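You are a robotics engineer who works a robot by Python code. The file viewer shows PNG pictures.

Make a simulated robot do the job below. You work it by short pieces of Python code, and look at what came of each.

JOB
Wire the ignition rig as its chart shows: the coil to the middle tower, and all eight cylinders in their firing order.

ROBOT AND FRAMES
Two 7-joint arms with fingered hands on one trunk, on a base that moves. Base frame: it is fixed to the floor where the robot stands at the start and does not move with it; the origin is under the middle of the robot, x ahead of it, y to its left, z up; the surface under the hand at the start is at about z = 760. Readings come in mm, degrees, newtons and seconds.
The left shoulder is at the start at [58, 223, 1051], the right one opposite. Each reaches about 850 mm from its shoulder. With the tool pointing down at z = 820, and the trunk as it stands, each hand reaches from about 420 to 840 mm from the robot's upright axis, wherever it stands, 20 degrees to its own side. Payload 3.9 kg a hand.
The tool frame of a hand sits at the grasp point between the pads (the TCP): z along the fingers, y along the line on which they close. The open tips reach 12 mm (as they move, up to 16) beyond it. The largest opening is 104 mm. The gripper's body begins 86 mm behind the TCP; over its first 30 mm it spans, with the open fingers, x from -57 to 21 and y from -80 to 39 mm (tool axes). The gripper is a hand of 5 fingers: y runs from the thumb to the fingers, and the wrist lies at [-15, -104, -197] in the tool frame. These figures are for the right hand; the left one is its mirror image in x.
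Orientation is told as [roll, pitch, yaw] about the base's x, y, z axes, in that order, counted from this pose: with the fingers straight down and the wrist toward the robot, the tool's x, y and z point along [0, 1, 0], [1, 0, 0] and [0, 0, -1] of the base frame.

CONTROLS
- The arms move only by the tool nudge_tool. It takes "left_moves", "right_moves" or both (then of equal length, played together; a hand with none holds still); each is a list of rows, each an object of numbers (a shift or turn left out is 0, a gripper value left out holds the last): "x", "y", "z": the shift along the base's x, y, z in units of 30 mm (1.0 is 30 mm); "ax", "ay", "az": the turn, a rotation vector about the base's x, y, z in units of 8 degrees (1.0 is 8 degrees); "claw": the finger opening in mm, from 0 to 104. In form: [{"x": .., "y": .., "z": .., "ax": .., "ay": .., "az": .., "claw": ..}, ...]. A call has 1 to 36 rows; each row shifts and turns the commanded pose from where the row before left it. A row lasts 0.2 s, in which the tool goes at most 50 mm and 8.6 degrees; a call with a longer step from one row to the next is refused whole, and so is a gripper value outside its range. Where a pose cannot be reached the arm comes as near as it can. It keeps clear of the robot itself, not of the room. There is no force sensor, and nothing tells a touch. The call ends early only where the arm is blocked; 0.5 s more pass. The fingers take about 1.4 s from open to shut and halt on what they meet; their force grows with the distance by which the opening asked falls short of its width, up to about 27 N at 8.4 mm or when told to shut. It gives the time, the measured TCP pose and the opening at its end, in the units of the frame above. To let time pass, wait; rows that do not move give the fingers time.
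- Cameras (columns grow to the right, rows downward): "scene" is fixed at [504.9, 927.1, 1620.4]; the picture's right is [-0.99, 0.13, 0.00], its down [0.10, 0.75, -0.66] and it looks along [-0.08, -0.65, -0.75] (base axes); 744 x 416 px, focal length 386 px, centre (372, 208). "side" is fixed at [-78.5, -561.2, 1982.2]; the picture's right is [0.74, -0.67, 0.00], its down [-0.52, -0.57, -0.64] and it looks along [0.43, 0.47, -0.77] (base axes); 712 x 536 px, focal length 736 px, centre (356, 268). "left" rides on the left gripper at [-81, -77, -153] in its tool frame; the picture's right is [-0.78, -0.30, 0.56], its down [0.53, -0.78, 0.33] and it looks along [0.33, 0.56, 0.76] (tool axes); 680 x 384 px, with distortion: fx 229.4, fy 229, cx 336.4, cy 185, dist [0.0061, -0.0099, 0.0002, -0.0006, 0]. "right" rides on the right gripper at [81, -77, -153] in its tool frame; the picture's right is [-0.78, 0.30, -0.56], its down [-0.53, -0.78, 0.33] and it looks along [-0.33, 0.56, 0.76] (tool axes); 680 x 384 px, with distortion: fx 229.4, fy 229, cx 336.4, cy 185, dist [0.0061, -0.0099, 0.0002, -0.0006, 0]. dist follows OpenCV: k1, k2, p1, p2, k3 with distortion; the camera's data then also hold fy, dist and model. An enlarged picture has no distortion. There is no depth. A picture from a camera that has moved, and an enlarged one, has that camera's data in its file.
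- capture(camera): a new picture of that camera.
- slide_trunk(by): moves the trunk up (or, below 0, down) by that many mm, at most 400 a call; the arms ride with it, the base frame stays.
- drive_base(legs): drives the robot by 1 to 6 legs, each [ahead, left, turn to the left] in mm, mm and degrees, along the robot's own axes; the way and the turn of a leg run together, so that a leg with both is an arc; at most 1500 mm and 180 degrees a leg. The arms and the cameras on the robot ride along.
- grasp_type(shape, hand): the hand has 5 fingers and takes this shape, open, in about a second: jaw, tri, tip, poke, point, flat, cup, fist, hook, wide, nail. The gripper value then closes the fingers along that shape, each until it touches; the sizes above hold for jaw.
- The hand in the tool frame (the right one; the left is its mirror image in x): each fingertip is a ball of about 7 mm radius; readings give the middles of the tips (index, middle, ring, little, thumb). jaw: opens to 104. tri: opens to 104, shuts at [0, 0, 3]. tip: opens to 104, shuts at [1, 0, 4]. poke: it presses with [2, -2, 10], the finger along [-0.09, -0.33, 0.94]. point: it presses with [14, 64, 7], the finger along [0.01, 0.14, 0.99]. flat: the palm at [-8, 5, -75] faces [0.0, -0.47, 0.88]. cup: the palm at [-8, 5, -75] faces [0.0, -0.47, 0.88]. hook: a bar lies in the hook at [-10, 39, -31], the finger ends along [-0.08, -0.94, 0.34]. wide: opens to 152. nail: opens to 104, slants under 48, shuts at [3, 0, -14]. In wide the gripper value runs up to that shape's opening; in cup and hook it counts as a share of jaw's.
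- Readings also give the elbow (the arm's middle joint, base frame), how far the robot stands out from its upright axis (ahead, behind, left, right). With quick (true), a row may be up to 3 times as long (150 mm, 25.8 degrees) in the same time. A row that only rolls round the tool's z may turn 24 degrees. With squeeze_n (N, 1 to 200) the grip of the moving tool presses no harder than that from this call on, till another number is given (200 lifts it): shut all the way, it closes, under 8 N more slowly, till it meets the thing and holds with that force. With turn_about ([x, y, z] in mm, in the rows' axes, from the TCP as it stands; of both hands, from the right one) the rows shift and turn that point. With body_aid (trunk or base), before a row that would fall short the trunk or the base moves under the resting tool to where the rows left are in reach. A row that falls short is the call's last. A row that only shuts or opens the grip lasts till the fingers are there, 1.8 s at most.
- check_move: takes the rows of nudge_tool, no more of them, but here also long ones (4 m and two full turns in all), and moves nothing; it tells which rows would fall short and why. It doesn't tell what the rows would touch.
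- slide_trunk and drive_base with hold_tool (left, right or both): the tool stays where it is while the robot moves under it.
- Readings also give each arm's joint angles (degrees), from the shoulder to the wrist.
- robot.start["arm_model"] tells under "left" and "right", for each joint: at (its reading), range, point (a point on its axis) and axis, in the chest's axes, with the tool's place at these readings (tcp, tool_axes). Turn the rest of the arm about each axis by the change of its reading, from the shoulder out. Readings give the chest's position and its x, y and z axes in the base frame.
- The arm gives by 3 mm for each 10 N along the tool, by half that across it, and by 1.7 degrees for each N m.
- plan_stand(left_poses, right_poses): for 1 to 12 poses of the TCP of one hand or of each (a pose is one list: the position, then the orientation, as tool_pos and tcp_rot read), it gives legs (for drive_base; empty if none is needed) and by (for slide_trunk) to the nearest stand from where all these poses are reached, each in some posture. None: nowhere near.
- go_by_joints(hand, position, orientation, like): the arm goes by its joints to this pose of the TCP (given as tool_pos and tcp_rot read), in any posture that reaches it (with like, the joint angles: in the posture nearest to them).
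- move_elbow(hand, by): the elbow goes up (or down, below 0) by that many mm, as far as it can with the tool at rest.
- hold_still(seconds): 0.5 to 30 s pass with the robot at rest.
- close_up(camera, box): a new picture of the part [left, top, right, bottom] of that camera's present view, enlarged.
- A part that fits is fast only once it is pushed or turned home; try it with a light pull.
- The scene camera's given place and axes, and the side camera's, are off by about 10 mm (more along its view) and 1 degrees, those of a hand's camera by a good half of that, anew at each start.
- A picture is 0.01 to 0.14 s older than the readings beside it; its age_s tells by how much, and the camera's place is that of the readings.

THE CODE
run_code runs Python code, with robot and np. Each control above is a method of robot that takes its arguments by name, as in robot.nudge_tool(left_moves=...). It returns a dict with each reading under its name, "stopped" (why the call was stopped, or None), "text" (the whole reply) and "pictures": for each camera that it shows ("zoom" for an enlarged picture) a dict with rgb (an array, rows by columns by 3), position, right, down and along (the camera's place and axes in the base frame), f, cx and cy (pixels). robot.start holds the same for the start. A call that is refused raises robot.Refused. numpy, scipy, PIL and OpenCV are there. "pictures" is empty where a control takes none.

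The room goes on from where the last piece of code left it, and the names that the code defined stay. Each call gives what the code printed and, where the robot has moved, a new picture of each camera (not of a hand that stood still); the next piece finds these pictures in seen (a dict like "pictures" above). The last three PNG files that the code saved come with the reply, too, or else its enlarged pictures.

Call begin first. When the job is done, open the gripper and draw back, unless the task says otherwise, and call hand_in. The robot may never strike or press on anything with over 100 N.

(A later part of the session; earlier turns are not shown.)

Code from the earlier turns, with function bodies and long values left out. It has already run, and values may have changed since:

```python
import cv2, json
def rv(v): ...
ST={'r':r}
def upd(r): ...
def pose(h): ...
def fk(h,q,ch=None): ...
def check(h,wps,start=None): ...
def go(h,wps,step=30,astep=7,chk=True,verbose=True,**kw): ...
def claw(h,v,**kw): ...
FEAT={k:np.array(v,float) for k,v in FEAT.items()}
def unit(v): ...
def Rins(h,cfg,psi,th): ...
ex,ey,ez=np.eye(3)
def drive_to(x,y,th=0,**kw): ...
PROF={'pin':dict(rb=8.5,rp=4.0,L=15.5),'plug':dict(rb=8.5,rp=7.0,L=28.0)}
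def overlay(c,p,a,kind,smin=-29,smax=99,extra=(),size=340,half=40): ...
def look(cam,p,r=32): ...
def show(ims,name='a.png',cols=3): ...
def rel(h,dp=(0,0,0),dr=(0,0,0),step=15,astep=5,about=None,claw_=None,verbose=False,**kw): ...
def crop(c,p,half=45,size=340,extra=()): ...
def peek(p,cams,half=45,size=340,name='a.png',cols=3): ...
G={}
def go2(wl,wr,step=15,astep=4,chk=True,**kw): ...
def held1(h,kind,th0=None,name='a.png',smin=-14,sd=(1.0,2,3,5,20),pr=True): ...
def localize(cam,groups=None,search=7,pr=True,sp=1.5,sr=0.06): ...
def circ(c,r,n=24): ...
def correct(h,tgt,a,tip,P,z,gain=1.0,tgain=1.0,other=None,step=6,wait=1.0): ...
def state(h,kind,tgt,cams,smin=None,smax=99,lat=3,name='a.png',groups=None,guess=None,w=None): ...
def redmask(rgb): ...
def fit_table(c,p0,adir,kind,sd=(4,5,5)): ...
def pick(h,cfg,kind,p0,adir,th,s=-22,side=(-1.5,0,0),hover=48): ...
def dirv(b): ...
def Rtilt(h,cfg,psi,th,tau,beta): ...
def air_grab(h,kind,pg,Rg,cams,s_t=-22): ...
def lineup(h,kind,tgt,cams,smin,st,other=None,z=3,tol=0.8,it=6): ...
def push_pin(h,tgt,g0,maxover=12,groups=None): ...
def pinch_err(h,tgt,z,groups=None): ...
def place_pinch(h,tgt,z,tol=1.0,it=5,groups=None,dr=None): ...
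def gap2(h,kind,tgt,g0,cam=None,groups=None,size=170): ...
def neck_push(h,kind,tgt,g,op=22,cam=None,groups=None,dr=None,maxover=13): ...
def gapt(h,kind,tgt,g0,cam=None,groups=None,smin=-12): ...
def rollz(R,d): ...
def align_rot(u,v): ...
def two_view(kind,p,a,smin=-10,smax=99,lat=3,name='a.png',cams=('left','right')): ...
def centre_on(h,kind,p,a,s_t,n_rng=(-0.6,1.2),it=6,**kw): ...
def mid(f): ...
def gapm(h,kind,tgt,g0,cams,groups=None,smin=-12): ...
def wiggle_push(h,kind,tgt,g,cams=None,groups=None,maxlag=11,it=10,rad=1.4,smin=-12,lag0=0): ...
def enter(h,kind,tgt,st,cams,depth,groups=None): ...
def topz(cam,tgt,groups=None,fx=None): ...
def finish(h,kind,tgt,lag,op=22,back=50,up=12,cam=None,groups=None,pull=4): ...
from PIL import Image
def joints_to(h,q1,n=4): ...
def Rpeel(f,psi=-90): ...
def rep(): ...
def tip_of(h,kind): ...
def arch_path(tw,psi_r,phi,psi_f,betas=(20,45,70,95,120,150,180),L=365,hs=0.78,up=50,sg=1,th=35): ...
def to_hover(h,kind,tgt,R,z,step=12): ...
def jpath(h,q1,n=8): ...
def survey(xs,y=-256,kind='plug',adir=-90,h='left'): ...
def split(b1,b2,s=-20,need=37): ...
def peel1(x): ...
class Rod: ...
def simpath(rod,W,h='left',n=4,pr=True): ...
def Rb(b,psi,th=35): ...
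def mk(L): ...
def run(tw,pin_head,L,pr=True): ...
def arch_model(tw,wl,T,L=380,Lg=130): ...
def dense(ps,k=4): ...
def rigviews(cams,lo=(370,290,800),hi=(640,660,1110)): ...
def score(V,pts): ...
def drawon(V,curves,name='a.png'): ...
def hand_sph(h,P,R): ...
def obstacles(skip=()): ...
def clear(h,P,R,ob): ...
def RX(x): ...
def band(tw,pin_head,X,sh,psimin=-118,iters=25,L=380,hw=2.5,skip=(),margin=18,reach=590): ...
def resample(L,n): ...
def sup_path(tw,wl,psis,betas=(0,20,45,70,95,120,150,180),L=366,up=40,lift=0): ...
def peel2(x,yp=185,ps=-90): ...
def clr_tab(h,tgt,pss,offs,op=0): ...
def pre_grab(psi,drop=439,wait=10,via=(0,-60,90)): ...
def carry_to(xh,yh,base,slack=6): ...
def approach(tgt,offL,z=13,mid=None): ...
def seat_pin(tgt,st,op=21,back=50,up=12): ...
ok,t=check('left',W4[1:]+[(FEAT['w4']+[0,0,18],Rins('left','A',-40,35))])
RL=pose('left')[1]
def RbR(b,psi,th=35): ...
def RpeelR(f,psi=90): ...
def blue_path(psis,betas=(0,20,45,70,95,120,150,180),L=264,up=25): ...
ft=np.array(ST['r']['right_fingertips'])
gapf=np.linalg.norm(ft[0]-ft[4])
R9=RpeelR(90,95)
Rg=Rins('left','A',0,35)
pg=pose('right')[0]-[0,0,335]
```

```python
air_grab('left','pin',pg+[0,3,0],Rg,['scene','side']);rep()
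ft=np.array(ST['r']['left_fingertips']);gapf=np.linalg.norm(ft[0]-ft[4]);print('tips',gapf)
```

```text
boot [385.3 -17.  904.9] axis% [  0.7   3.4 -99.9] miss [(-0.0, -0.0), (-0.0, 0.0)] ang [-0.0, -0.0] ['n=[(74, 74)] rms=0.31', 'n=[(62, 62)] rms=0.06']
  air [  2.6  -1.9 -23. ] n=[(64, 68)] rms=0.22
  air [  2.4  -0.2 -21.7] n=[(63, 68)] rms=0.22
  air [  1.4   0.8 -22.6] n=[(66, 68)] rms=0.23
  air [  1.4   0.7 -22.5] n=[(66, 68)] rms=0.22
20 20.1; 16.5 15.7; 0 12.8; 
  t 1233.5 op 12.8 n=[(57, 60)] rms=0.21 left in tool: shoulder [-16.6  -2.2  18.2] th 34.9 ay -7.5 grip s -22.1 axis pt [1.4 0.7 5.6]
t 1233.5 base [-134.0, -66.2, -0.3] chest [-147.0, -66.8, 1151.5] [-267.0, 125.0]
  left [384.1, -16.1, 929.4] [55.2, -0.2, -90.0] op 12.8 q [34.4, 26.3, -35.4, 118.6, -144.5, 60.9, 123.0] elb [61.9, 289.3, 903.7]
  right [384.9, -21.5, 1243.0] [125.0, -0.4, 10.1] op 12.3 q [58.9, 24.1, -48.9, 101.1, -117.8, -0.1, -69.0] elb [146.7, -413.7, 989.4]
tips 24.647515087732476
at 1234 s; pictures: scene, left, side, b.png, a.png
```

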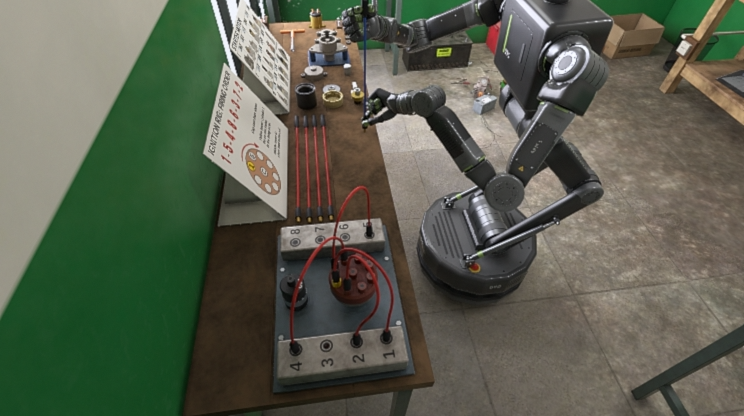

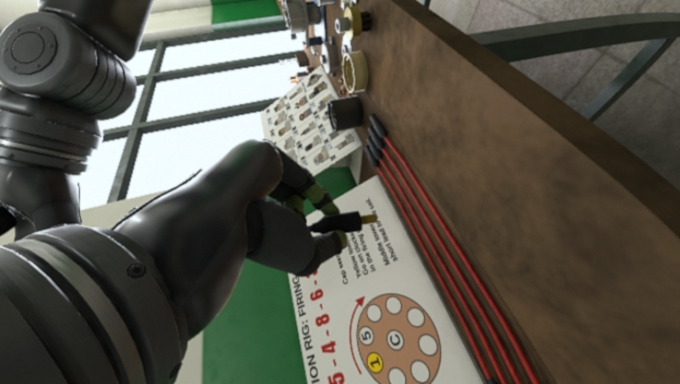

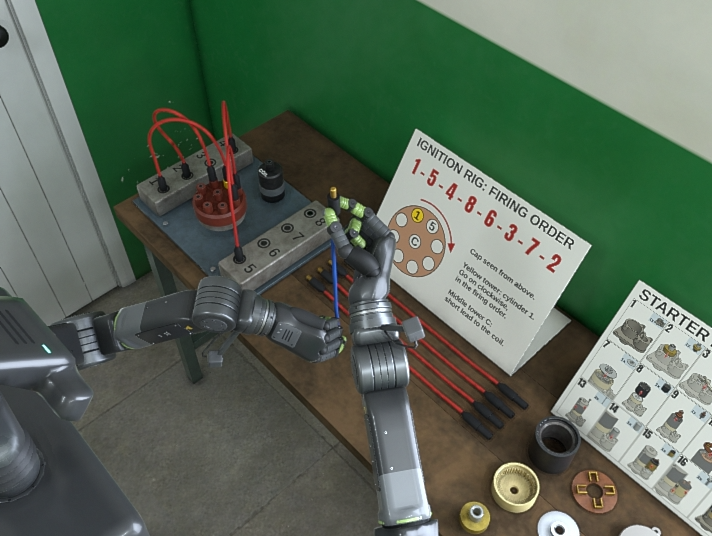

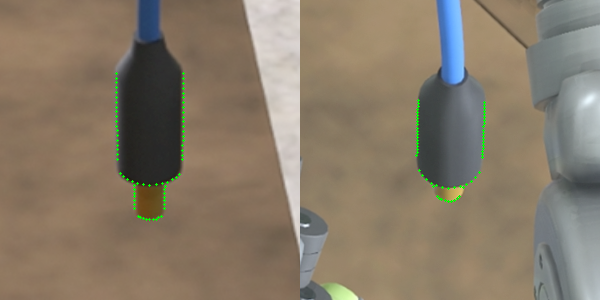

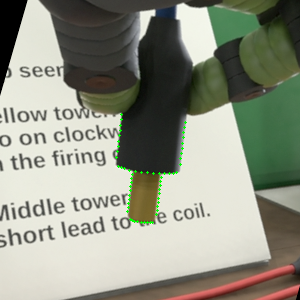

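```python
def other(h): return 'left' if h=='right' else 'right'
def carry_to(h,xh,yh,base,slack=6):
    if slack: rel(other(h),[0,0,-slack],step=4)
    b=np.array(ST['r']['robot x, y, heading'][:2]);P=pose(h)[0]
    if abs(xh-P[0])>5: drive_to(b[0]+xh-P[0],b[1]);b=np.array(ST['r']['robot x, y, heading'][:2]);P=pose(h)[0]
    drive_to(b[0]+xh-P[0],b[1]+yh-P[1]);drive_to(*base,hold_tool='both');rep()
def approach(h,tgt,offL,z=13,mid=None,L=380,upright=True):
    P,R=pose(h);pt,at=G[h];dr=np.degrees(np.cross(R@at,-ez))*upright;R1=rv(dr)@R
    P1=FEAT[tgt]+[0,0,z]-R1@(pt+PROF['pin']['L']*at);PL=pose(other(h))[0];dz=PL[2]-P[2]-(offL[0]**2+offL[1]**2)/(2*L)*1.15
    PL1=P1+[offL[0],offL[1],dz];w={'left':[],'right':[]}
    for m in (mid or [])+[(0,0,0)]: w[other(h)].append((PL1+m,None));w[h].append((P1+m,R1))
    go2(w['left'],w['right'],step=10);upd(robot.hold_still(seconds=1))
carry_to('left',370,461,(-70,410),slack=5)
held1('left','pin',name=None)
approach('left','tC',(-5,0),mid=[(-30,0,6)],L=276)
peek(FEAT['tC']+[0,0,20],['left','scene','side'],half=50,name='b.png')
st=state('left','pin','tC',['left'])
```

```text
base [-149.1, -66.2, -0.3] L [370.6, -15.1, 928.5] R [369.8, -20.8, 1237.4] out [575.0, 385.0, 433.0, 419.0] t 1236.6
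base [-148.9, 405.7, -0.7] L [372.2, 455.9, 928.7] R [372.4, 450.7, 1238.6] out [575.0, 385.0, 432.0, 420.0] t 1239.7
base [-70.4, 410.5, -0.5] L [373.1, 458.8, 929.4] R [370.7, 452.7, 1239.5] out [495.0, 386.0, 440.0, 374.0] t 1242.1
t 1242.1 base [-70.4, 410.5, -0.5] chest [-81.6, 411.5, 1151.0] [-266.0, 125.0]
  left [373.1, 458.8, 929.4] [55.2, -0.1, -89.9] op 12.1 q [25.7, 27.6, -36.1, 133.8, -152.8, 67.0, 129.3] elb [86.2, 773.5, 879.5]
  right [370.7, 452.7, 1239.5] [125.0, -0.3, 10.2] op 12.3 q [40.7, 16.0, -32.7, 119.1, -130.5, 18.1, -69.3] elb [162.7, 106.7, 905.6]
  t 1242.1 op 12.1 n=[(52, 60)] rms=0.15 left in tool: shoulder [-18.2  -2.   16.4] th 34.4 ay -5.7 grip s -22.3 axis pt [0.2 0.2 3.8]
left [466.2, 460.1, 922.5] [55.8, -5.8, -90.0] op 11.9 q [32.3, 25.6, -33.4, 114.8, -141.4, 53.4, 120.5] elb [120.4, 767.0, 897.0]
right [463.7, 460.9, 1231.8] [125.0, -0.3, 10.2] op 12.3 q [62.3, 25.4, -54.9, 97.6, -115.4, -5.7, -69.1] elb [220.0, 59.6, 1007.2]
   n=[(56, 58)] rms=0.11 x=[-0.5  3.7 -1.4 -5.5 -5. ]
  tip-hole [-5.22, -4.37, 14.13] shoulder-hole [-5.9, -2.5, 29.0] tilt [2.4, -7.1] | th 36.6 ay 1.4 s -20.6 axpt [-2.  -1.3  0.9] op 11.9 holes [6]
at 1246 s; pictures: scene, right, left, side, b.png, a.png
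```

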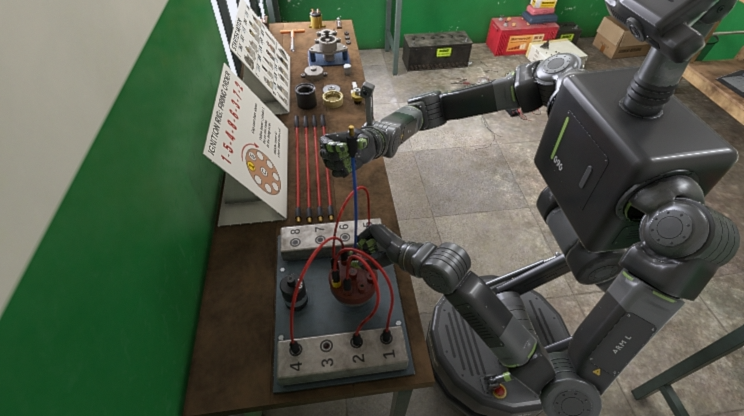

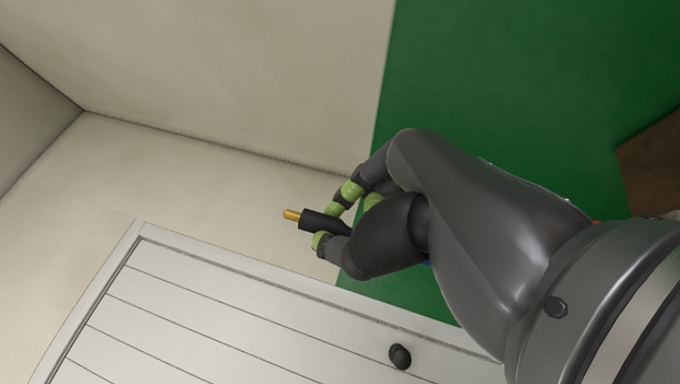

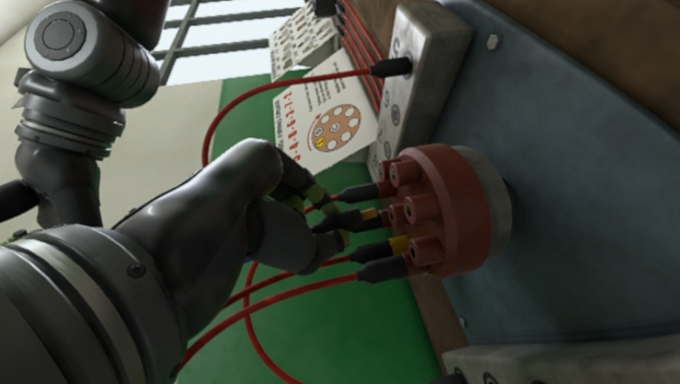

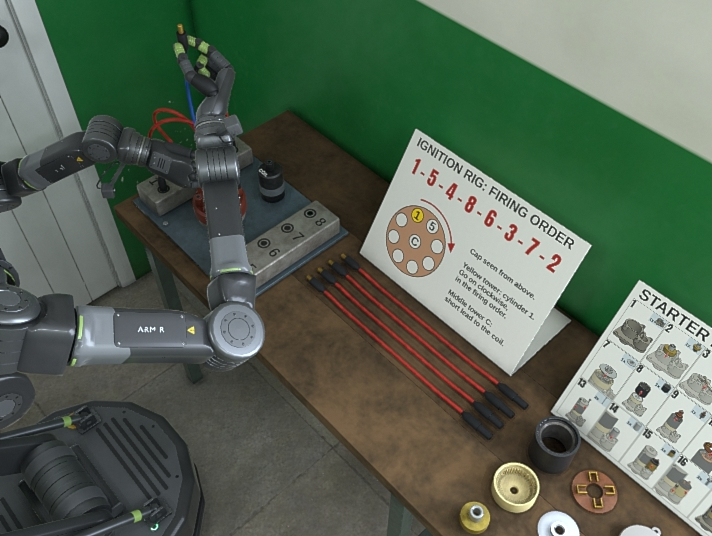

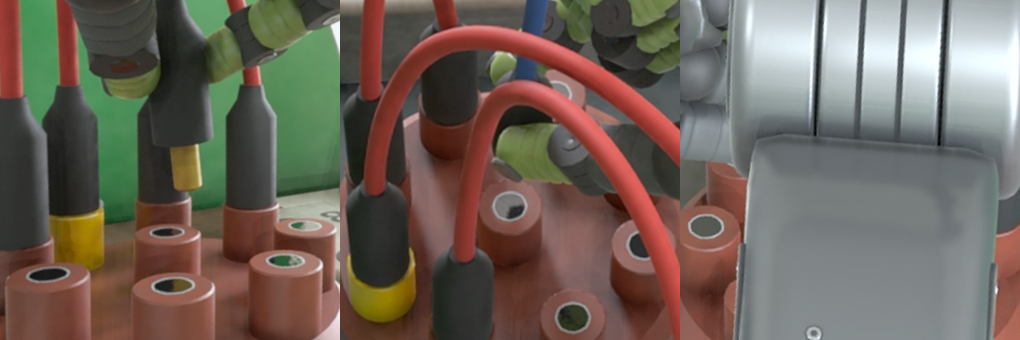

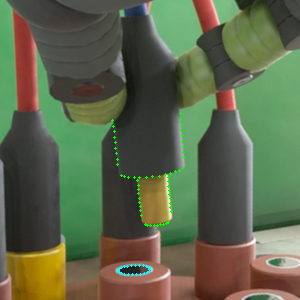

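```python
def state_y(h,kind,tgt,name='a.png',wy=0.7,groups=None,smin=-14):
    p,a,tip,P=state(h,kind,tgt,[h],name=name,groups=groups,smin=[smin]);R=pose(h)[1];pt,at=G[h];s=(np.array([0,0,3.5])-pt)@at;ax=pt+s*at
    ft=np.array(ST['r'][h+'_fingertips']);ym=(ft[0,1]+ft[4,1])/2;v=unit(pt-np.array([-81 if h=='left' else 81,-77,-153]));vp=v-(v@at)*at
    k=(ym-ax[1])/vp[1];k=np.clip(k,-5,5)*wy;G[h]=(pt+k*v,at);d=R@(k*v);print(f'    tips mid y {ym:.1f} depth shift {k:.1f} -> tip-hole {np.round(tip+d-FEAT[tgt],1).tolist()} axpt {ax+k*vp}')
    return p+d,a,tip+d,P
def lineup_y(h,kind,tgt,other_=None,z=4.5,tol=0.9,it=6,groups=None):
    for i in range(it):
        p,a,tip,P=state_y(h,kind,tgt,groups=groups);e=tip-FEAT[tgt];tl=np.degrees(np.hypot(a[0],a[1]))
        if np.hypot(*e[:2])<tol and tl<2.8 and e[2]<z+2.5: return p,a,tip,P
        if np.hypot(*e[:2])>12 or tl>15: raise RuntimeError('implausible')
        correct(h,tgt,a,tip,P,z,gain=1 if np.hypot(*e[:2])>2.5 else 0.75,tgain=0.7 if tl>2 else 0,other=other_ if i==0 else None,step=5)
    raise RuntimeError('not lined up')
st=lineup_y('left','pin','tC',other_=[4,0,-7])
peek(FEAT['tC']+[0,0,20],['left','scene'],half=40,name='b.png',size=400)
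```

```text
n=[(56, 58)] rms=0.13 x=[ 0.1  1.4 -0.5 -0.2 -0.9]
  tip-hole [-6.03, -4.0, 14.52] shoulder-hole [-6.9, -2.0, 29.4] tilt [3.2, -7.7] | th 37.4 ay 2.0 s -20.1 axpt [-2.8 -2.  -0.1] op 11.9 holes [6]
    tips mid y -0.5 depth shift 2.7 -> tip-hole [-3.6, -5.1, 14.0] axpt [-1.3 -0.9  1.8]
   n=[(57, 60)] rms=0.12 x=[0.4 2.9 0.1 6.1 1.1]
  tip-hole [1.61, 4.82, 4.99] shoulder-hole [1.0, 3.9, 19.9] tilt [2.2, 3.6] | th 39.0 ay -3.9 s -21.0 axpt [-2.8 -2.2 -0.3] op 11.8 holes [6]
    tips mid y -0.7 depth shift 2.5 -> tip-hole [3.9, 3.9, 4.3] axpt [-1.5 -1.1  1.5]
   n=[(56, 58)] rms=0.12 x=[ -0.5   3.6  -0.8 -10.5  -3.8]
  tip-hole [-5.99, -4.89, 4.66] shoulder-hole [-5.9, -2.4, 19.4] tilt [-0.3, -9.7] | th 37.9 ay 7.0 s -20.5 axpt [-3.9 -2.8 -0.9] op 11.9 holes [7]
    tips mid y -0.8 depth shift 3.5 -> tip-hole [-2.9, -6.3, 3.7] axpt [-1.9 -1.5  1.4]
   n=[(57, 58)] rms=0.14 x=[-0.6  0.4 -0.3  2.3  2.4]
  tip-hole [-1.17, 1.48, 4.34] shoulder-hole [-0.8, 1.5, 19.3] tilt [-1.6, -0.1] | th 36.6 ay 4.0 s -21.5 axpt [-2.  -0.9  0.8] op 11.9 holes [8]
    tips mid y -0.5 depth shift 0.9 -> tip-hole [-0.4, 1.2, 4.1] axpt [-1.6 -0.6  1.4]
   n=[(58, 60)] rms=0.13 x=[ 1.8 -4.3 -0.2 10.9  3.4]
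  tip-hole [4.92, 6.43, 6.28] shoulder-hole [5.0, 3.5, 21.0] tilt [-0.2, 11.1] | th 38.0 ay -7.2 s -21.6 axpt [1.2 0.3 5.1] op 11.7 holes [8]
    tips mid y -0.8 depth shift -1.9 -> tip-hole [3.3, 7.1, 6.8] axpt [ 0.2 -0.5  3.7]
   n=[(56, 58)] rms=0.13 x=[ 0.2  4.3 -0.1 -6.5 -3.4]
  tip-hole [-3.75, -2.33, 4.2] shoulder-hole [-3.9, -1.3, 19.2] tilt [0.4, -4.0] | th 38.2 ay 0.0 s -20.8 axpt [-2.1 -2.9  0.8] op 11.9 holes [6]
    tips mid y -0.8 depth shift 3.5 -> tip-hole [-0.7, -3.7, 3.3] axpt [-0.2 -1.6  3.2]
Traceback (most recent call last):
  File "code163", line 13, in <module>
    st=lineup_y('left','pin','tC',other_=[4,0,-7])
  File "code163", line 12, in lineup_y
    raise RuntimeError('not lined up')
RuntimeError: not lined up
at 1258 s; pictures: scene, right, left, side, a.png
```

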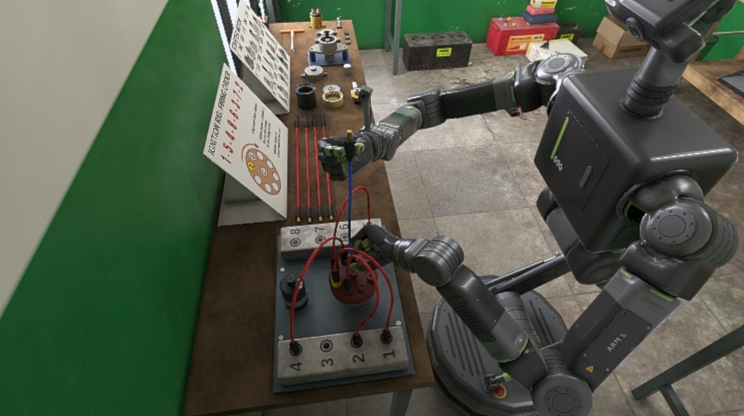

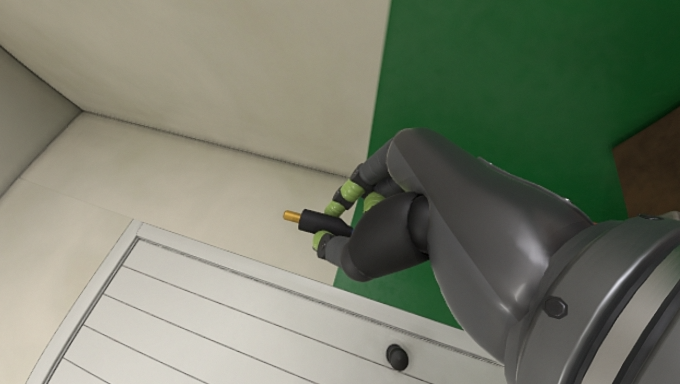

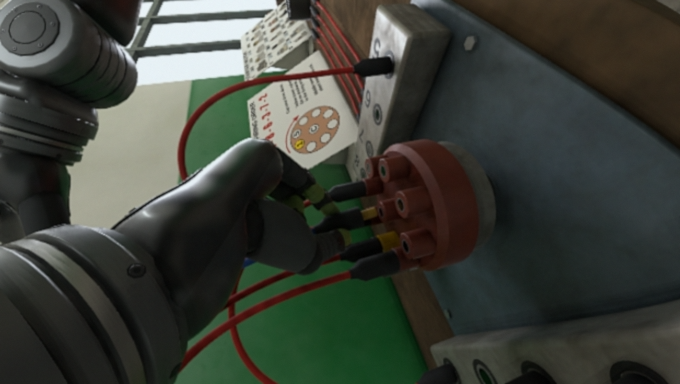

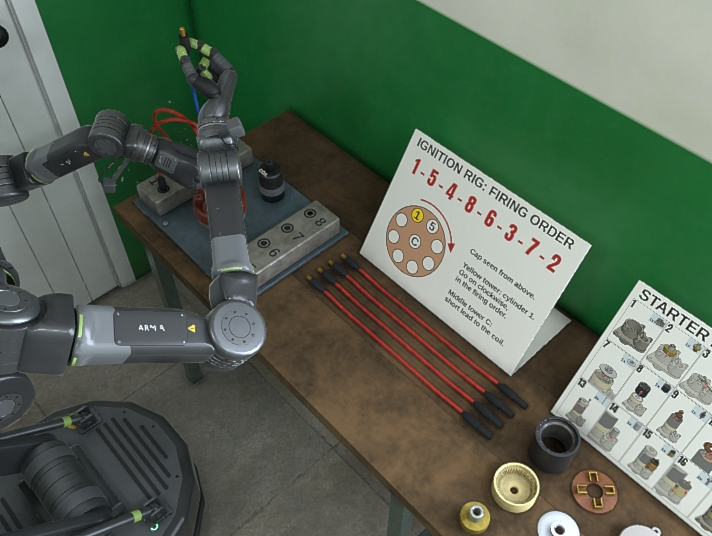

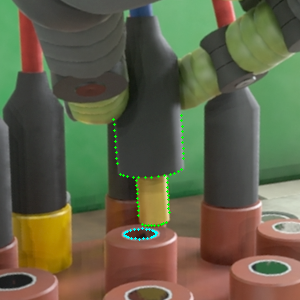

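```python
ims=[]
for i in range(6):
    upd(robot.hold_still(seconds=0.7));p,a,im=held1('left','pin',sd=(2,3,3,8,8),name=None);ims.append(cv2.resize(im,(200,200)))
show(ims,cols=6);print(ST['r']['left_fingertips'],pose('left')[0],pose('right')[0],ST['r']['left_tcp_rot'])
peek(FEAT['tC']+[0,0,190],['scene','side'],half=200,name='b.png',size=450)
```

```text
t 1258.8 op 11.9 n=[(53, 58)] rms=0.14 left in tool: shoulder [-20.7  -0.7   9.2] th 39.0 ay 3.6 grip s -19.6 axis pt [-5.5 -2.  -3.1]
  t 1259.5 op 11.9 n=[(55, 58)] rms=0.12 left in tool: shoulder [-19.5   0.3  12.2] th 38.3 ay 1.5 grip s -20.7 axis pt [-3.3 -0.3 -0.6]
  t 1260.2 op 11.9 n=[(57, 58)] rms=0.12 left in tool: shoulder [-19.4   0.3  12.1] th 38.6 ay 1.7 grip s -20.6 axis pt [-3.4 -0.4 -0.7]
  t 1260.9 op 11.9 n=[(57, 58)] rms=0.12 left in tool: shoulder [-19.4   0.3  12.2] th 38.4 ay 1.6 grip s -20.6 axis pt [-3.3 -0.3 -0.6]
  t 1261.6 op 11.9 n=[(57, 58)] rms=0.12 left in tool: shoulder [-19.5   0.2  12. ] th 38.4 ay 1.7 grip s -20.5 axis pt [-3.4 -0.4 -0.8]
  t 1262.3 op 11.9 n=[(57, 58)] rms=0.11 left in tool: shoulder [-19.5   0.2  11.9] th 38.5 ay 1.6 grip s -20.5 axis pt [-3.4 -0.4 -0.8]
[[-1.2, 12.0, 3.0], [7.8, -1.9, -59.3], [24.9, -4.3, -65.0], [37.5, -4.9, -69.4], [-1.0, -13.5, 1.8]] [470.9 461.7 913.3] [ 469.   461.5 1223.7] [51.8, -0.8, -89.8]
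at 1262 s; pictures: scene, side, a.png, b.png
```

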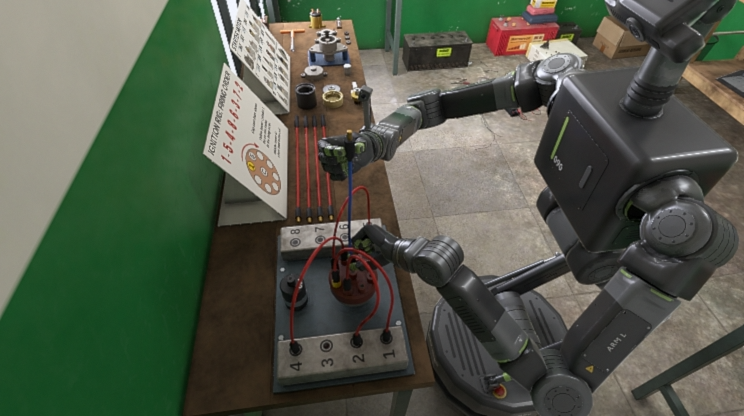

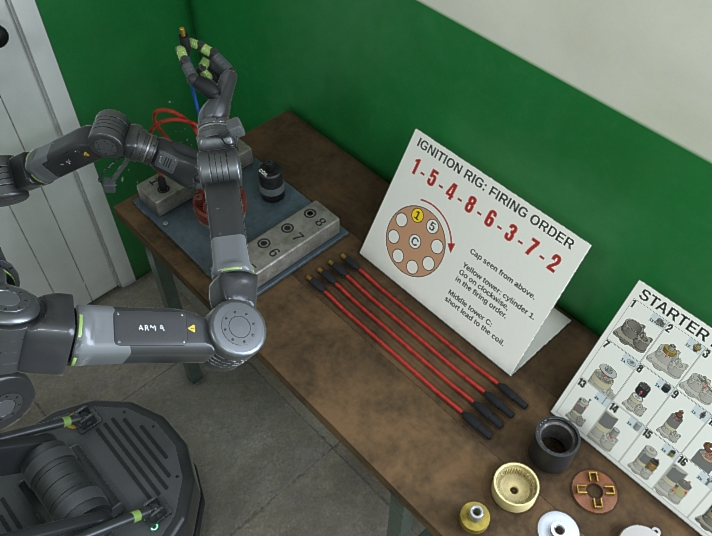

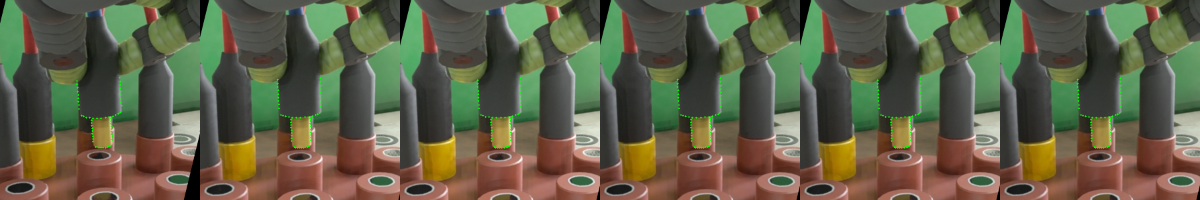

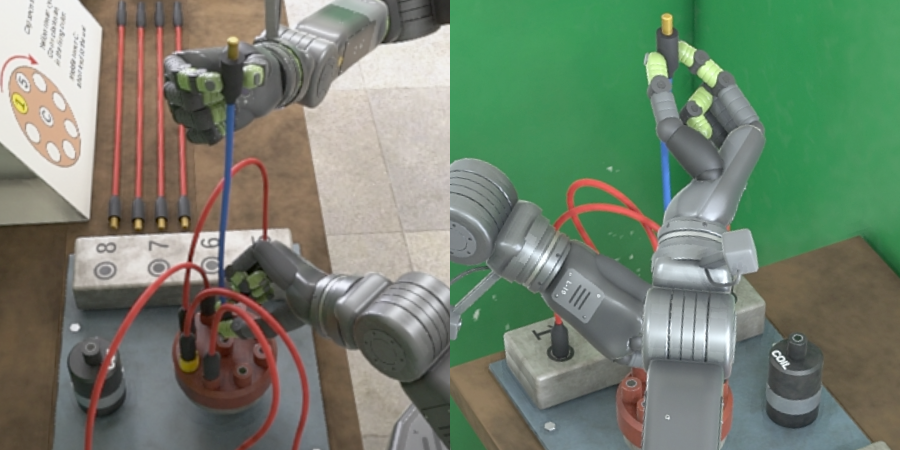

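```python
WB=blue_path([100,95,88,80,70,62,57,55],L=270);up=np.array([0,0,20.])
rod=Rod(FEAT['tC']+[0,0,61],100,L=276);rod.hand(*pose('right'),'right',it=100)
for P,R in WB[1:4]:
    for dz in(-2,0,2):
        M,T=rod.hand(P+up+[0,0,dz],R,'right',it=100);print(P.round(),dz,'M',M.round(1),'base curv',(rod.om[0]/(rod.l/2)*1000).round(1),'F',(rod.F*1e6).round())
go('right',[(P+up,R) for P,R in WB[1:4]],step=10,astep=4);upd(robot.hold_still(seconds=2))
st=state_y('left','pin','tC')
```

```text
[ 515.  461. 1193.] -2 M [0.1 6.2 0.3] base curv [-6.4  0.4 -0.3] F [ 50.   1. 313.]
[ 515.  461. 1193.] 0 M [0.1 5.1 0.3] base curv [-5.4  0.2 -0.3] F [ 48.   1. 295.]
[ 515.  461. 1193.] 2 M [0.1 3.8 0.3] base curv [-4.3  0.1 -0.3] F [ 45.   1. 268.]
[ 566.  460. 1169.] -2 M [0.1 4.  0.6] base curv [-5.4  1.  -0.7] F [ 87.   2. 200.]
[ 566.  460. 1169.] 0 M [0.1 2.9 0.6] base curv [-4.6  0.9 -0.7] F [ 82.   2. 184.]
[ 566.  460. 1169.] 2 M [0.  1.8 0.6] base curv [-3.8  0.8 -0.7] F [ 76.   2. 164.]
[ 607.  458. 1131.] -2 M [-0.4  1.9  0.6] base curv [-4.4  2.3 -0.8] F [112.  -2. 132.]
[ 607.  458. 1131.] 0 M [-0.5  1.1  0.6] base curv [-3.9  2.2 -0.8] F [107.  -3. 122.]
[ 607.  458. 1131.] 2 M [-0.6  0.2  0.6] base curv [-3.4  2.1 -0.8] F [101.  -3. 111.]
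right at [ 607.1  457.5 1152.5] [125.   70.1 -10. ] err [ 0.5 -0.4  1.7] [ 0.   0.1 -0. ] q [69.7, 8.3, -40.2, 83.8, -142.1, 63.9, -4.2] elb [258.3, 152.7, 1031.1]
   n=[(58, 58)] rms=0.10 x=[ 0.3 -1.3  0.2  1.6 -0. ]
  tip-hole [-0.8, 0.9, 5.96] shoulder-hole [-1.0, 1.2, 21.0] tilt [1.0, -1.0] | th 39.2 ay 0.2 s -20.6 axpt [-2.7 -0.   0.2] op 11.9 holes [7]
    tips mid y -0.8 depth shift -1.3 -> tip-hole [-1.9, 1.4, 6.3] axpt [-3.4 -0.5 -0.7]
at 1269 s; pictures: scene, right, side, a.png
```

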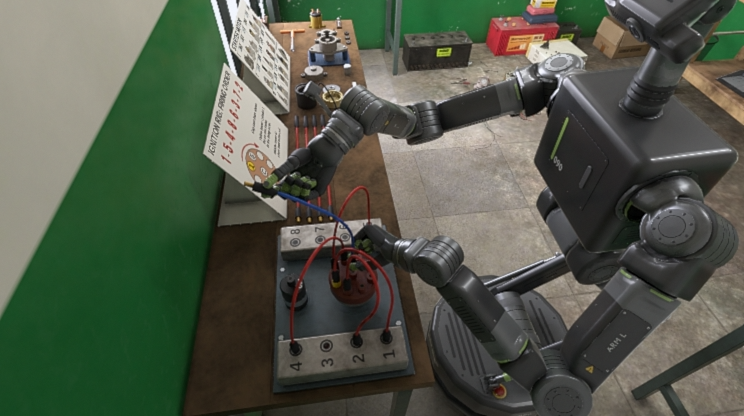

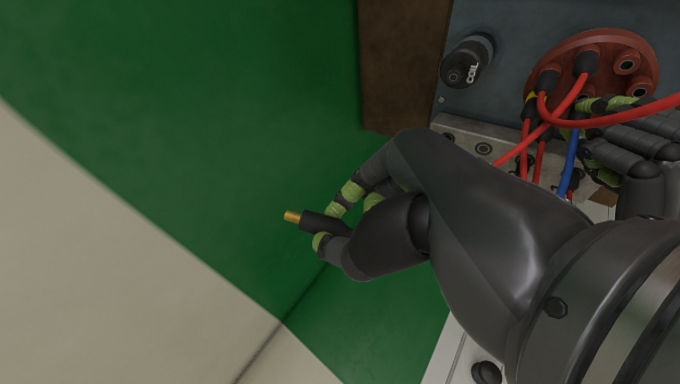

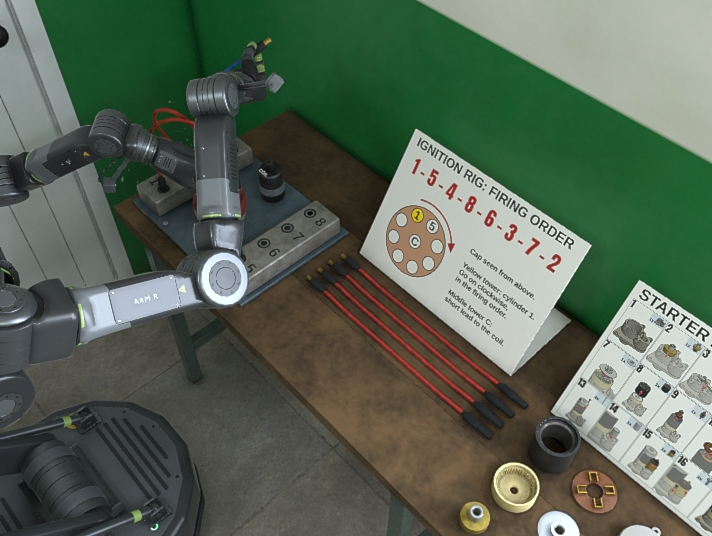

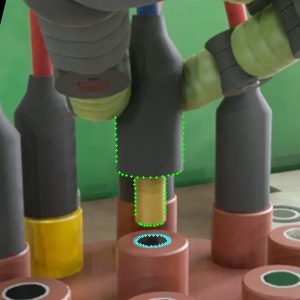

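```python
st=lineup_y('left','pin','tC')
vs=[]
for cam in('right','scene'):
    fx=localize(cam)[0] if cam=='right' else (lambda z:z)
    c=fx(look(cam,st[0],40));vs.append(overlay(c,st[0],st[1],'pin',half=40,size=420,smin=-29,extra=[circ(FEAT['tC'],4.3)]))
show(vs,'b.png')
```

```text
n=[(58, 58)] rms=0.09 x=[-0.  -1.5  0.4  0.1  0.3]
  tip-hole [-0.78, 0.93, 5.92] shoulder-hole [-1.0, 1.1, 20.9] tilt [0.7, -0.8] | th 38.9 ay 0.0 s -20.7 axpt [-2.5  0.1  0.4] op 11.9 holes [7]
    tips mid y -0.8 depth shift -1.5 -> tip-hole [-2.1, 1.5, 6.3] axpt [-3.4 -0.5 -0.7]
   n=[(57, 58)] rms=0.12 x=[ 1.4 -1.3 -0.2  0.  -1.2]
  tip-hole [0.45, -0.47, 4.08] shoulder-hole [-0.0, -0.1, 19.1] tilt [1.8, -1.4] | th 40.0 ay 0.5 s -19.9 axpt [-2.3 -1.2  0.7] op 11.9 holes [6]
    tips mid y -0.8 depth shift 0.7 -> tip-hole [1.1, -0.8, 3.9] axpt [-1.9 -0.9  1.2]
   n=[(58, 58)] rms=0.10 x=[ 1.5 -0.1  1.5  0.3  0.5]
  tip-hole [0.36, 0.28, 4.86] shoulder-hole [0.3, 0.3, 19.9] tilt [0.2, -0.1] | th 39.7 ay 0.0 s -21.7 axpt [-1.4 -2.1  1.8] op 11.9 holes [7]
    tips mid y -0.8 depth shift 2.5 -> tip-hole [2.6, -0.7, 4.1] axpt [-0.  -1.2  3.5]
   n=[(54, 58)] rms=0.13 x=[-1.   4.3 -1.9 -0.6  1.2]
  tip-hole [-5.02, 1.64, 5.39] shoulder-hole [-4.7, 1.6, 20.4] tilt [-1.2, -0.0] | th 38.3 ay 0.0 s -20.7 axpt [-2.7 -2.1  0.1] op 11.9 holes [7]
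    tips mid y -0.8 depth shift 2.4 -> tip-hole [-2.9, 0.7, 4.7] axpt [-1.4 -1.1  1.8]
   n=[(56, 58)] rms=0.09 x=[ 0.2  2.6 -0.3  0.2 -2.1]
  tip-hole [-1.72, 0.3, 5.55] shoulder-hole [-1.9, 0.5, 20.5] tilt [0.8, -0.7] | th 40.3 ay 0.8 s -20.8 axpt [-3.  -2.5  0. ] op 11.9 holes [7]
    tips mid y -0.8 depth shift 3.2 -> tip-hole [1.1, -0.9, 4.6] axpt [-1.2 -1.3  2.1]
   n=[(57, 58)] rms=0.10 x=[-1.4 -0.1 -0.9  0.5  0.9]
  tip-hole [0.71, -0.19, 4.18] shoulder-hole [0.7, -0.2, 19.2] tilt [0.2, -0.0] | th 39.7 ay -0.0 s -21.0 axpt [-1.4  0.1  1.8] op 11.9 holes [7]
    tips mid y -0.8 depth shift -1.5 -> tip-hole [-0.6, 0.4, 4.6] axpt [-2.3 -0.5  0.8]
  loc right [-0.64, 0.09, 0.97] [0.02, -0.0, 0.03] {'t8': 0.04, 'coil': 0.02, 'w3': 0.02}
at 1277 s; pictures: scene, side, a.png, b.png
```

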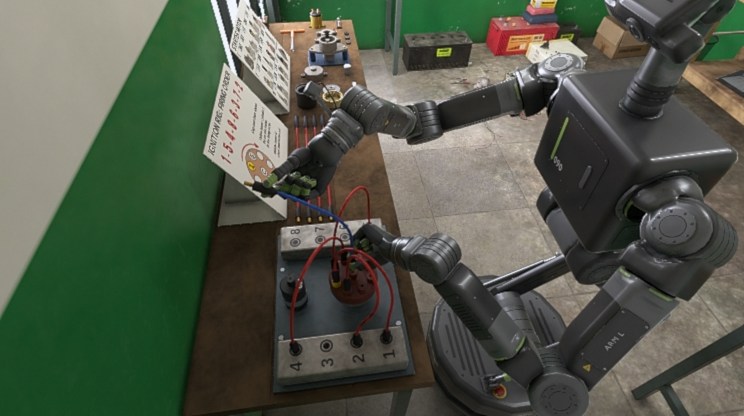

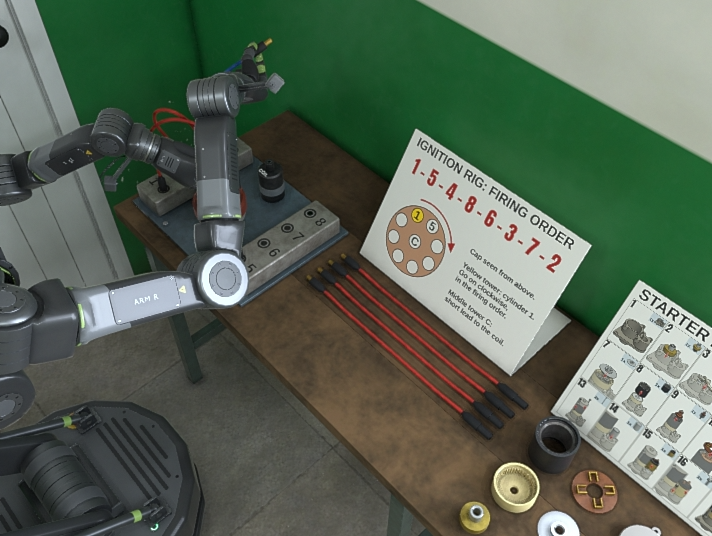

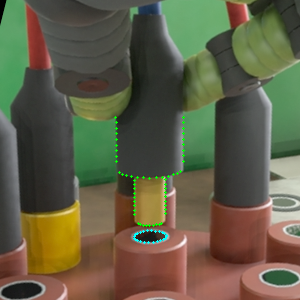

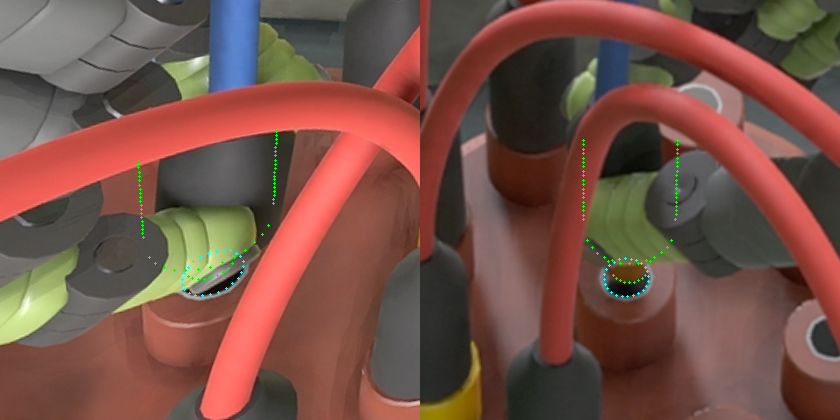

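```python
P,R=pose('left');p,a,tip,_=st;a2=unit(a+[-0.07,0,0]);tip2=tip+[0.9,-0.3,0];p2=tip2-15*a2
cams=['left','scene','right'];sm=[-14,-29,-29]
st=state('left','pin','tC',cams,smin=sm,lat=1.2,guess=(p2,a2),name='b.png')
```

```text
boot [472.3 460.3 888.6] axis% [ -3.    1.6 -99.9] miss [(-0.1, 0.0), (-0.8, 1.3), (-0.3, 0.1)] ang [-0.1, -1.3, -0.9] ['n=[(60, 60)] rms=0.15', 'n=[(31, 62)] rms=0.22', 'n=[(45, 60)] rms=0.17']
  tip-hole [0.82, -0.38, 3.78] shoulder-hole [1.3, -0.6, 18.8] tilt [-1.7, 0.9] | th 37.8 ay -1.0 s -21.5 axpt [-0.6  0.9  2.8] op 11.9 holes [7, 99, 3]
at 1277 s; pictures: b.png
```

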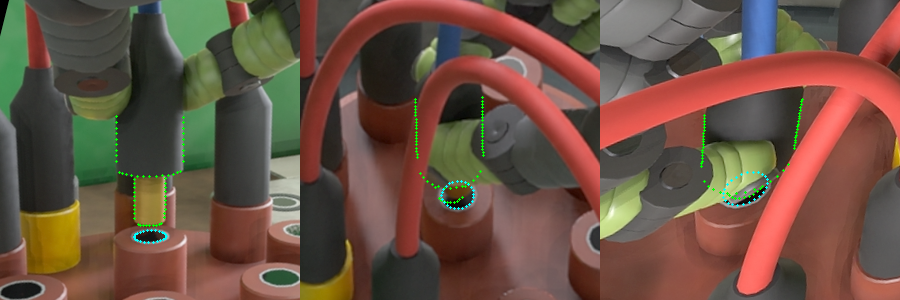

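```python
P=pose('left')[0];tip=FEAT['tC']+[0.5,-0.2,4.2]
correct('left','tC',unit([-0.05,0.02,-1]),tip,P,4.5,gain=0.7)
st=state('left','pin','tC',['left'],name=None)
c=look('scene',FEAT['tC']+[0,0,5],25)
show([overlay(look('left',st[0],30),st[0],st[1],'pin',half=30,size=380,smin=-14),overlay(c,FEAT['tC']+[0,0,st[0][2]-FEAT['tC'][2]],-ez,'pin',half=30,size=380,smin=-29,extra=[circ(FEAT['tC'],4.3)]),crop(c,FEAT['tC']+[0,0,3],14,380)])
```

```text
n=[(56, 58)] rms=0.08 x=[-0.3  2.4 -0.9 -0.  -1.3]
  tip-hole [-0.59, 0.39, 4.57] shoulder-hole [-1.2, 0.7, 19.6] tilt [2.2, -1.1] | th 38.9 ay -0.4 s -20.5 axpt [-2.1  0.1  0.9] op 11.9 holes [6]
at 1279 s; pictures: scene, side, a.png
```

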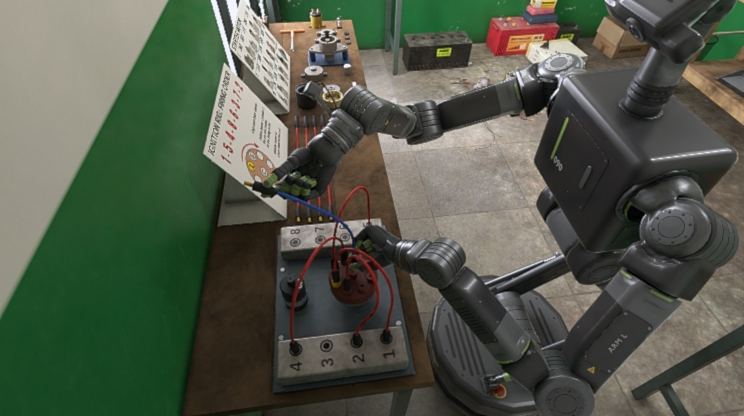

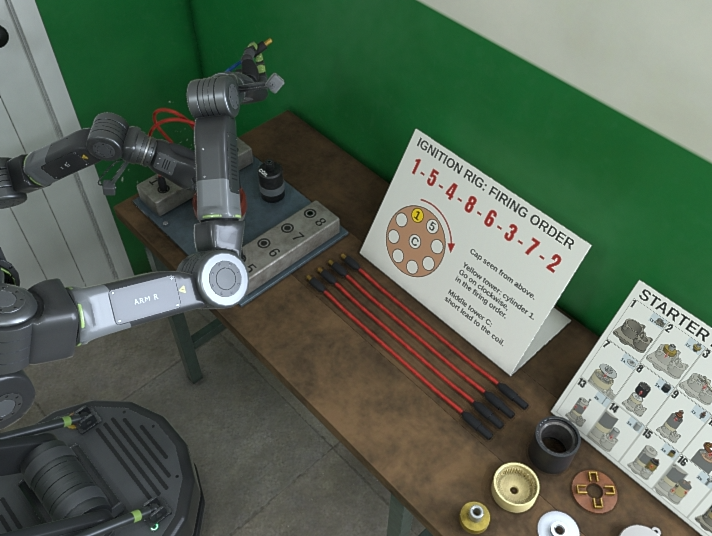

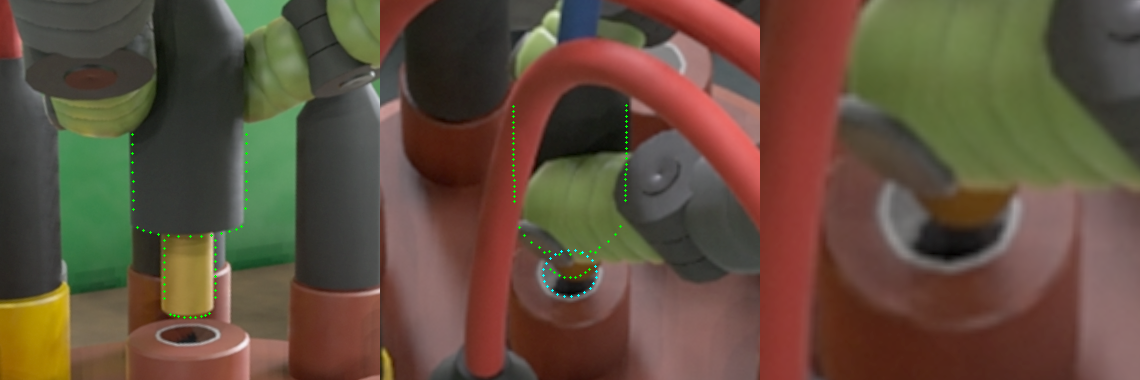

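```python
def seat_pin(h,tgt,st,op=21,back=50,up=12,groups=None,lower=True):
    if lower: rel(other(h),[0,0,-9],step=4)
    g=enter(h,'pin',tgt,st,[h],4.5,groups)
    if lower: rel(other(h),[0,0,-8],step=4)
    g,lag=wiggle_push(h,'pin',tgt,g,[h],groups,it=12)
    Image.open('a.png').save('b.png')
    if g<0.8: finish(h,'pin',tgt,lag,op=op,back=back,up=up,groups=groups)
    rep();return g,lag
rel('left',[1.1,-0.5,0])
g,lag=seat_pin('left','tC',st)
```

```text
entered: gap 10.9 lat [-0.1 -0.3] tilt [0.  0.1] n=[(36, 37)] rms=0.20 holes 4 gaps [10.9]
  gap 7.04 tilt [0.1, 0.2] lag 0.1 slip 1.0 wig 0 n=[(28, 29)] rms=0.11 holes 5 gaps [7.0]
  gap 5.85 tilt [0.3, 0.7] lag 3.3 slip 1.6 wig 0 n=[(27, 29)] rms=0.24 holes 6 gaps [5.9]
  gap 4.33 tilt [-0.1, -0.1] lag 6.9 slip 1.5 wig 0 n=[(26, 29)] rms=0.21 holes 5 gaps [4.3]
  gap -0.39 tilt [-0.3, -0.7] lag 6.4 slip 1.4 wig 1 n=[(25, 29)] rms=0.09 holes 5 gaps [-0.4]
  pressed top 41.2 [470.5 459.5 891.9]
  pulled top 41.3 [469.6 462.3 893.1]
  free top 41.1
t 1293.5 base [-70.5, 410.4, -0.5] chest [-80.9, 413.0, 1151.4] [-266.0, 125.0]
  left [418.7, 461.7, 906.6] [53.5, -1.1, -89.8] op 22.6 q [28.4, 27.2, -35.4, 123.1, -147.2, 60.3, 125.0] elb [99.5, 771.2, 888.4]
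  right [606.3, 458.4, 1136.2] [125.0, 70.1, -10.0] op 12.9 q [72.7, 13.6, -50.0, 84.1, -138.5, 57.4, 2.4] elb [259.8, 121.4, 1052.1]
at 1294 s; pictures: scene, right, left, side, b.png, a.png
```

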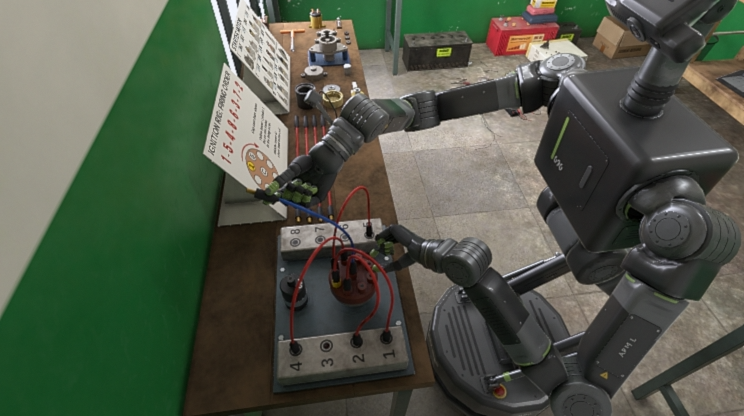

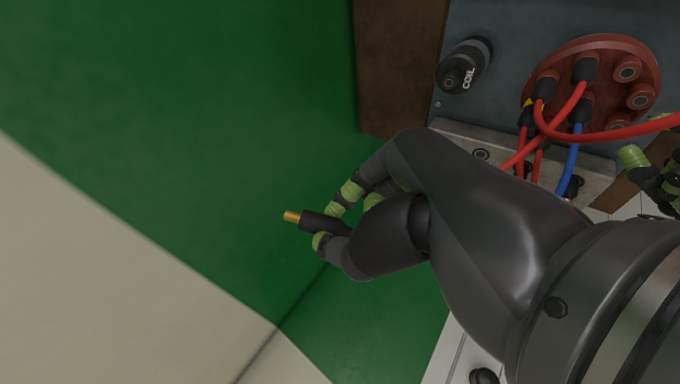

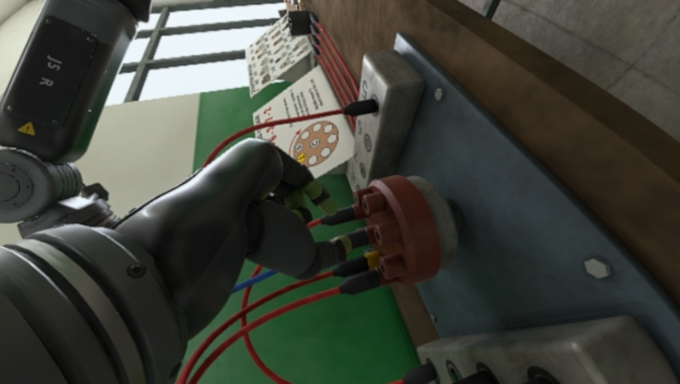

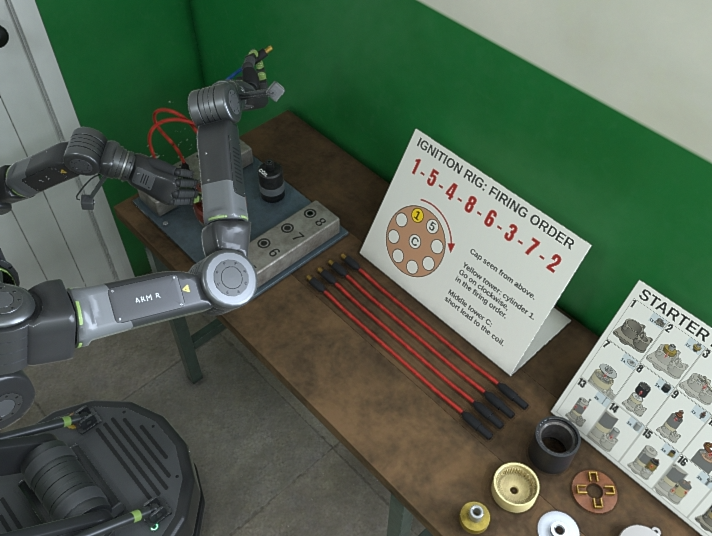

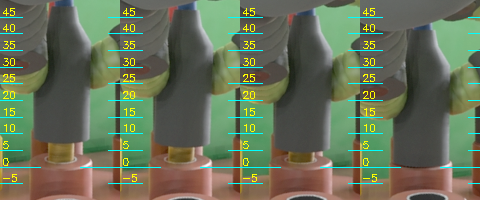

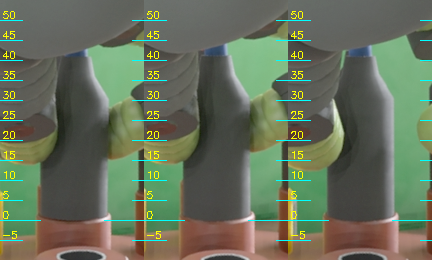

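```python
RL=pose('left')[1];go('left',[([350,465,930],RL),([305,520,980],RL)],step=20)
drive_to(-15,405,hold_tool='right');upd(robot.slide_trunk(by=-50,hold_tool='both'));rep()
WB=blue_path([100,95,88,80,70,62,58,57],L=268,up=30)
ok,t=check('right',WB[4:]+[(FEAT['coil']+[0,0,10],Rins('right','A',57,35))]);print(t[:200])
def arm_clear(h):
    ob=obstacles();P,R,pts,axs=fk(h,ST['r'][h+'_joint angles']);seg=np.concatenate([np.linspace(pts[1],pts[3],8),np.linspace(pts[3],pts[5],10)])
    return round((np.linalg.norm(seg[:,None]-ob[0][None],axis=2)-48-ob[1][None]).min())
if ok:
    for w in WB[4:]:
        go('right',[w],step=14,astep=6);print('  arm clear',arm_clear('right'))
    held1('right','pin',sd=(2,3,3,4,8))
```

```text
NOT OK left hand would fall short: row 2 (row 2: joint 4 at its end (1 is at the shoulder); short by 48.0 mm and 0.0 degrees; the last pose is in reach with the trunk moved by 100.0 mm; with body_aid the robot looks for a place from which the rows are in reach)
left fingertips at the last pose, as now bent (base frame): [[310.0, 501.0, 978.0], [274.0, 524.0, 1015.0], [277.0, 527.0, 1032.0], [279.0, 529.0, 1046.0], [309.0, 538.0, 977.0]]
Traceback (most recent call last):
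  File "code170", line 1, in <module>
    RL=pose('left')[1];go('left',[([350,465,930],RL),([305,520,980],RL)],step=20)
                       ~~^^^^^^^^^^^^^^^^^^^^^^^^^^^^^^^^^^^^^^^^^^^^^^^^^^^^^^^^
  File "code8", line 22, in go
    print('NOT OK',t);raise RuntimeError('unreachable')
                      ^^^^^^^^^^^^^^^^^^^^^^^^^^^^^^^^^
RuntimeError: unreachable
at 1294 s; pictures: scene, side
```

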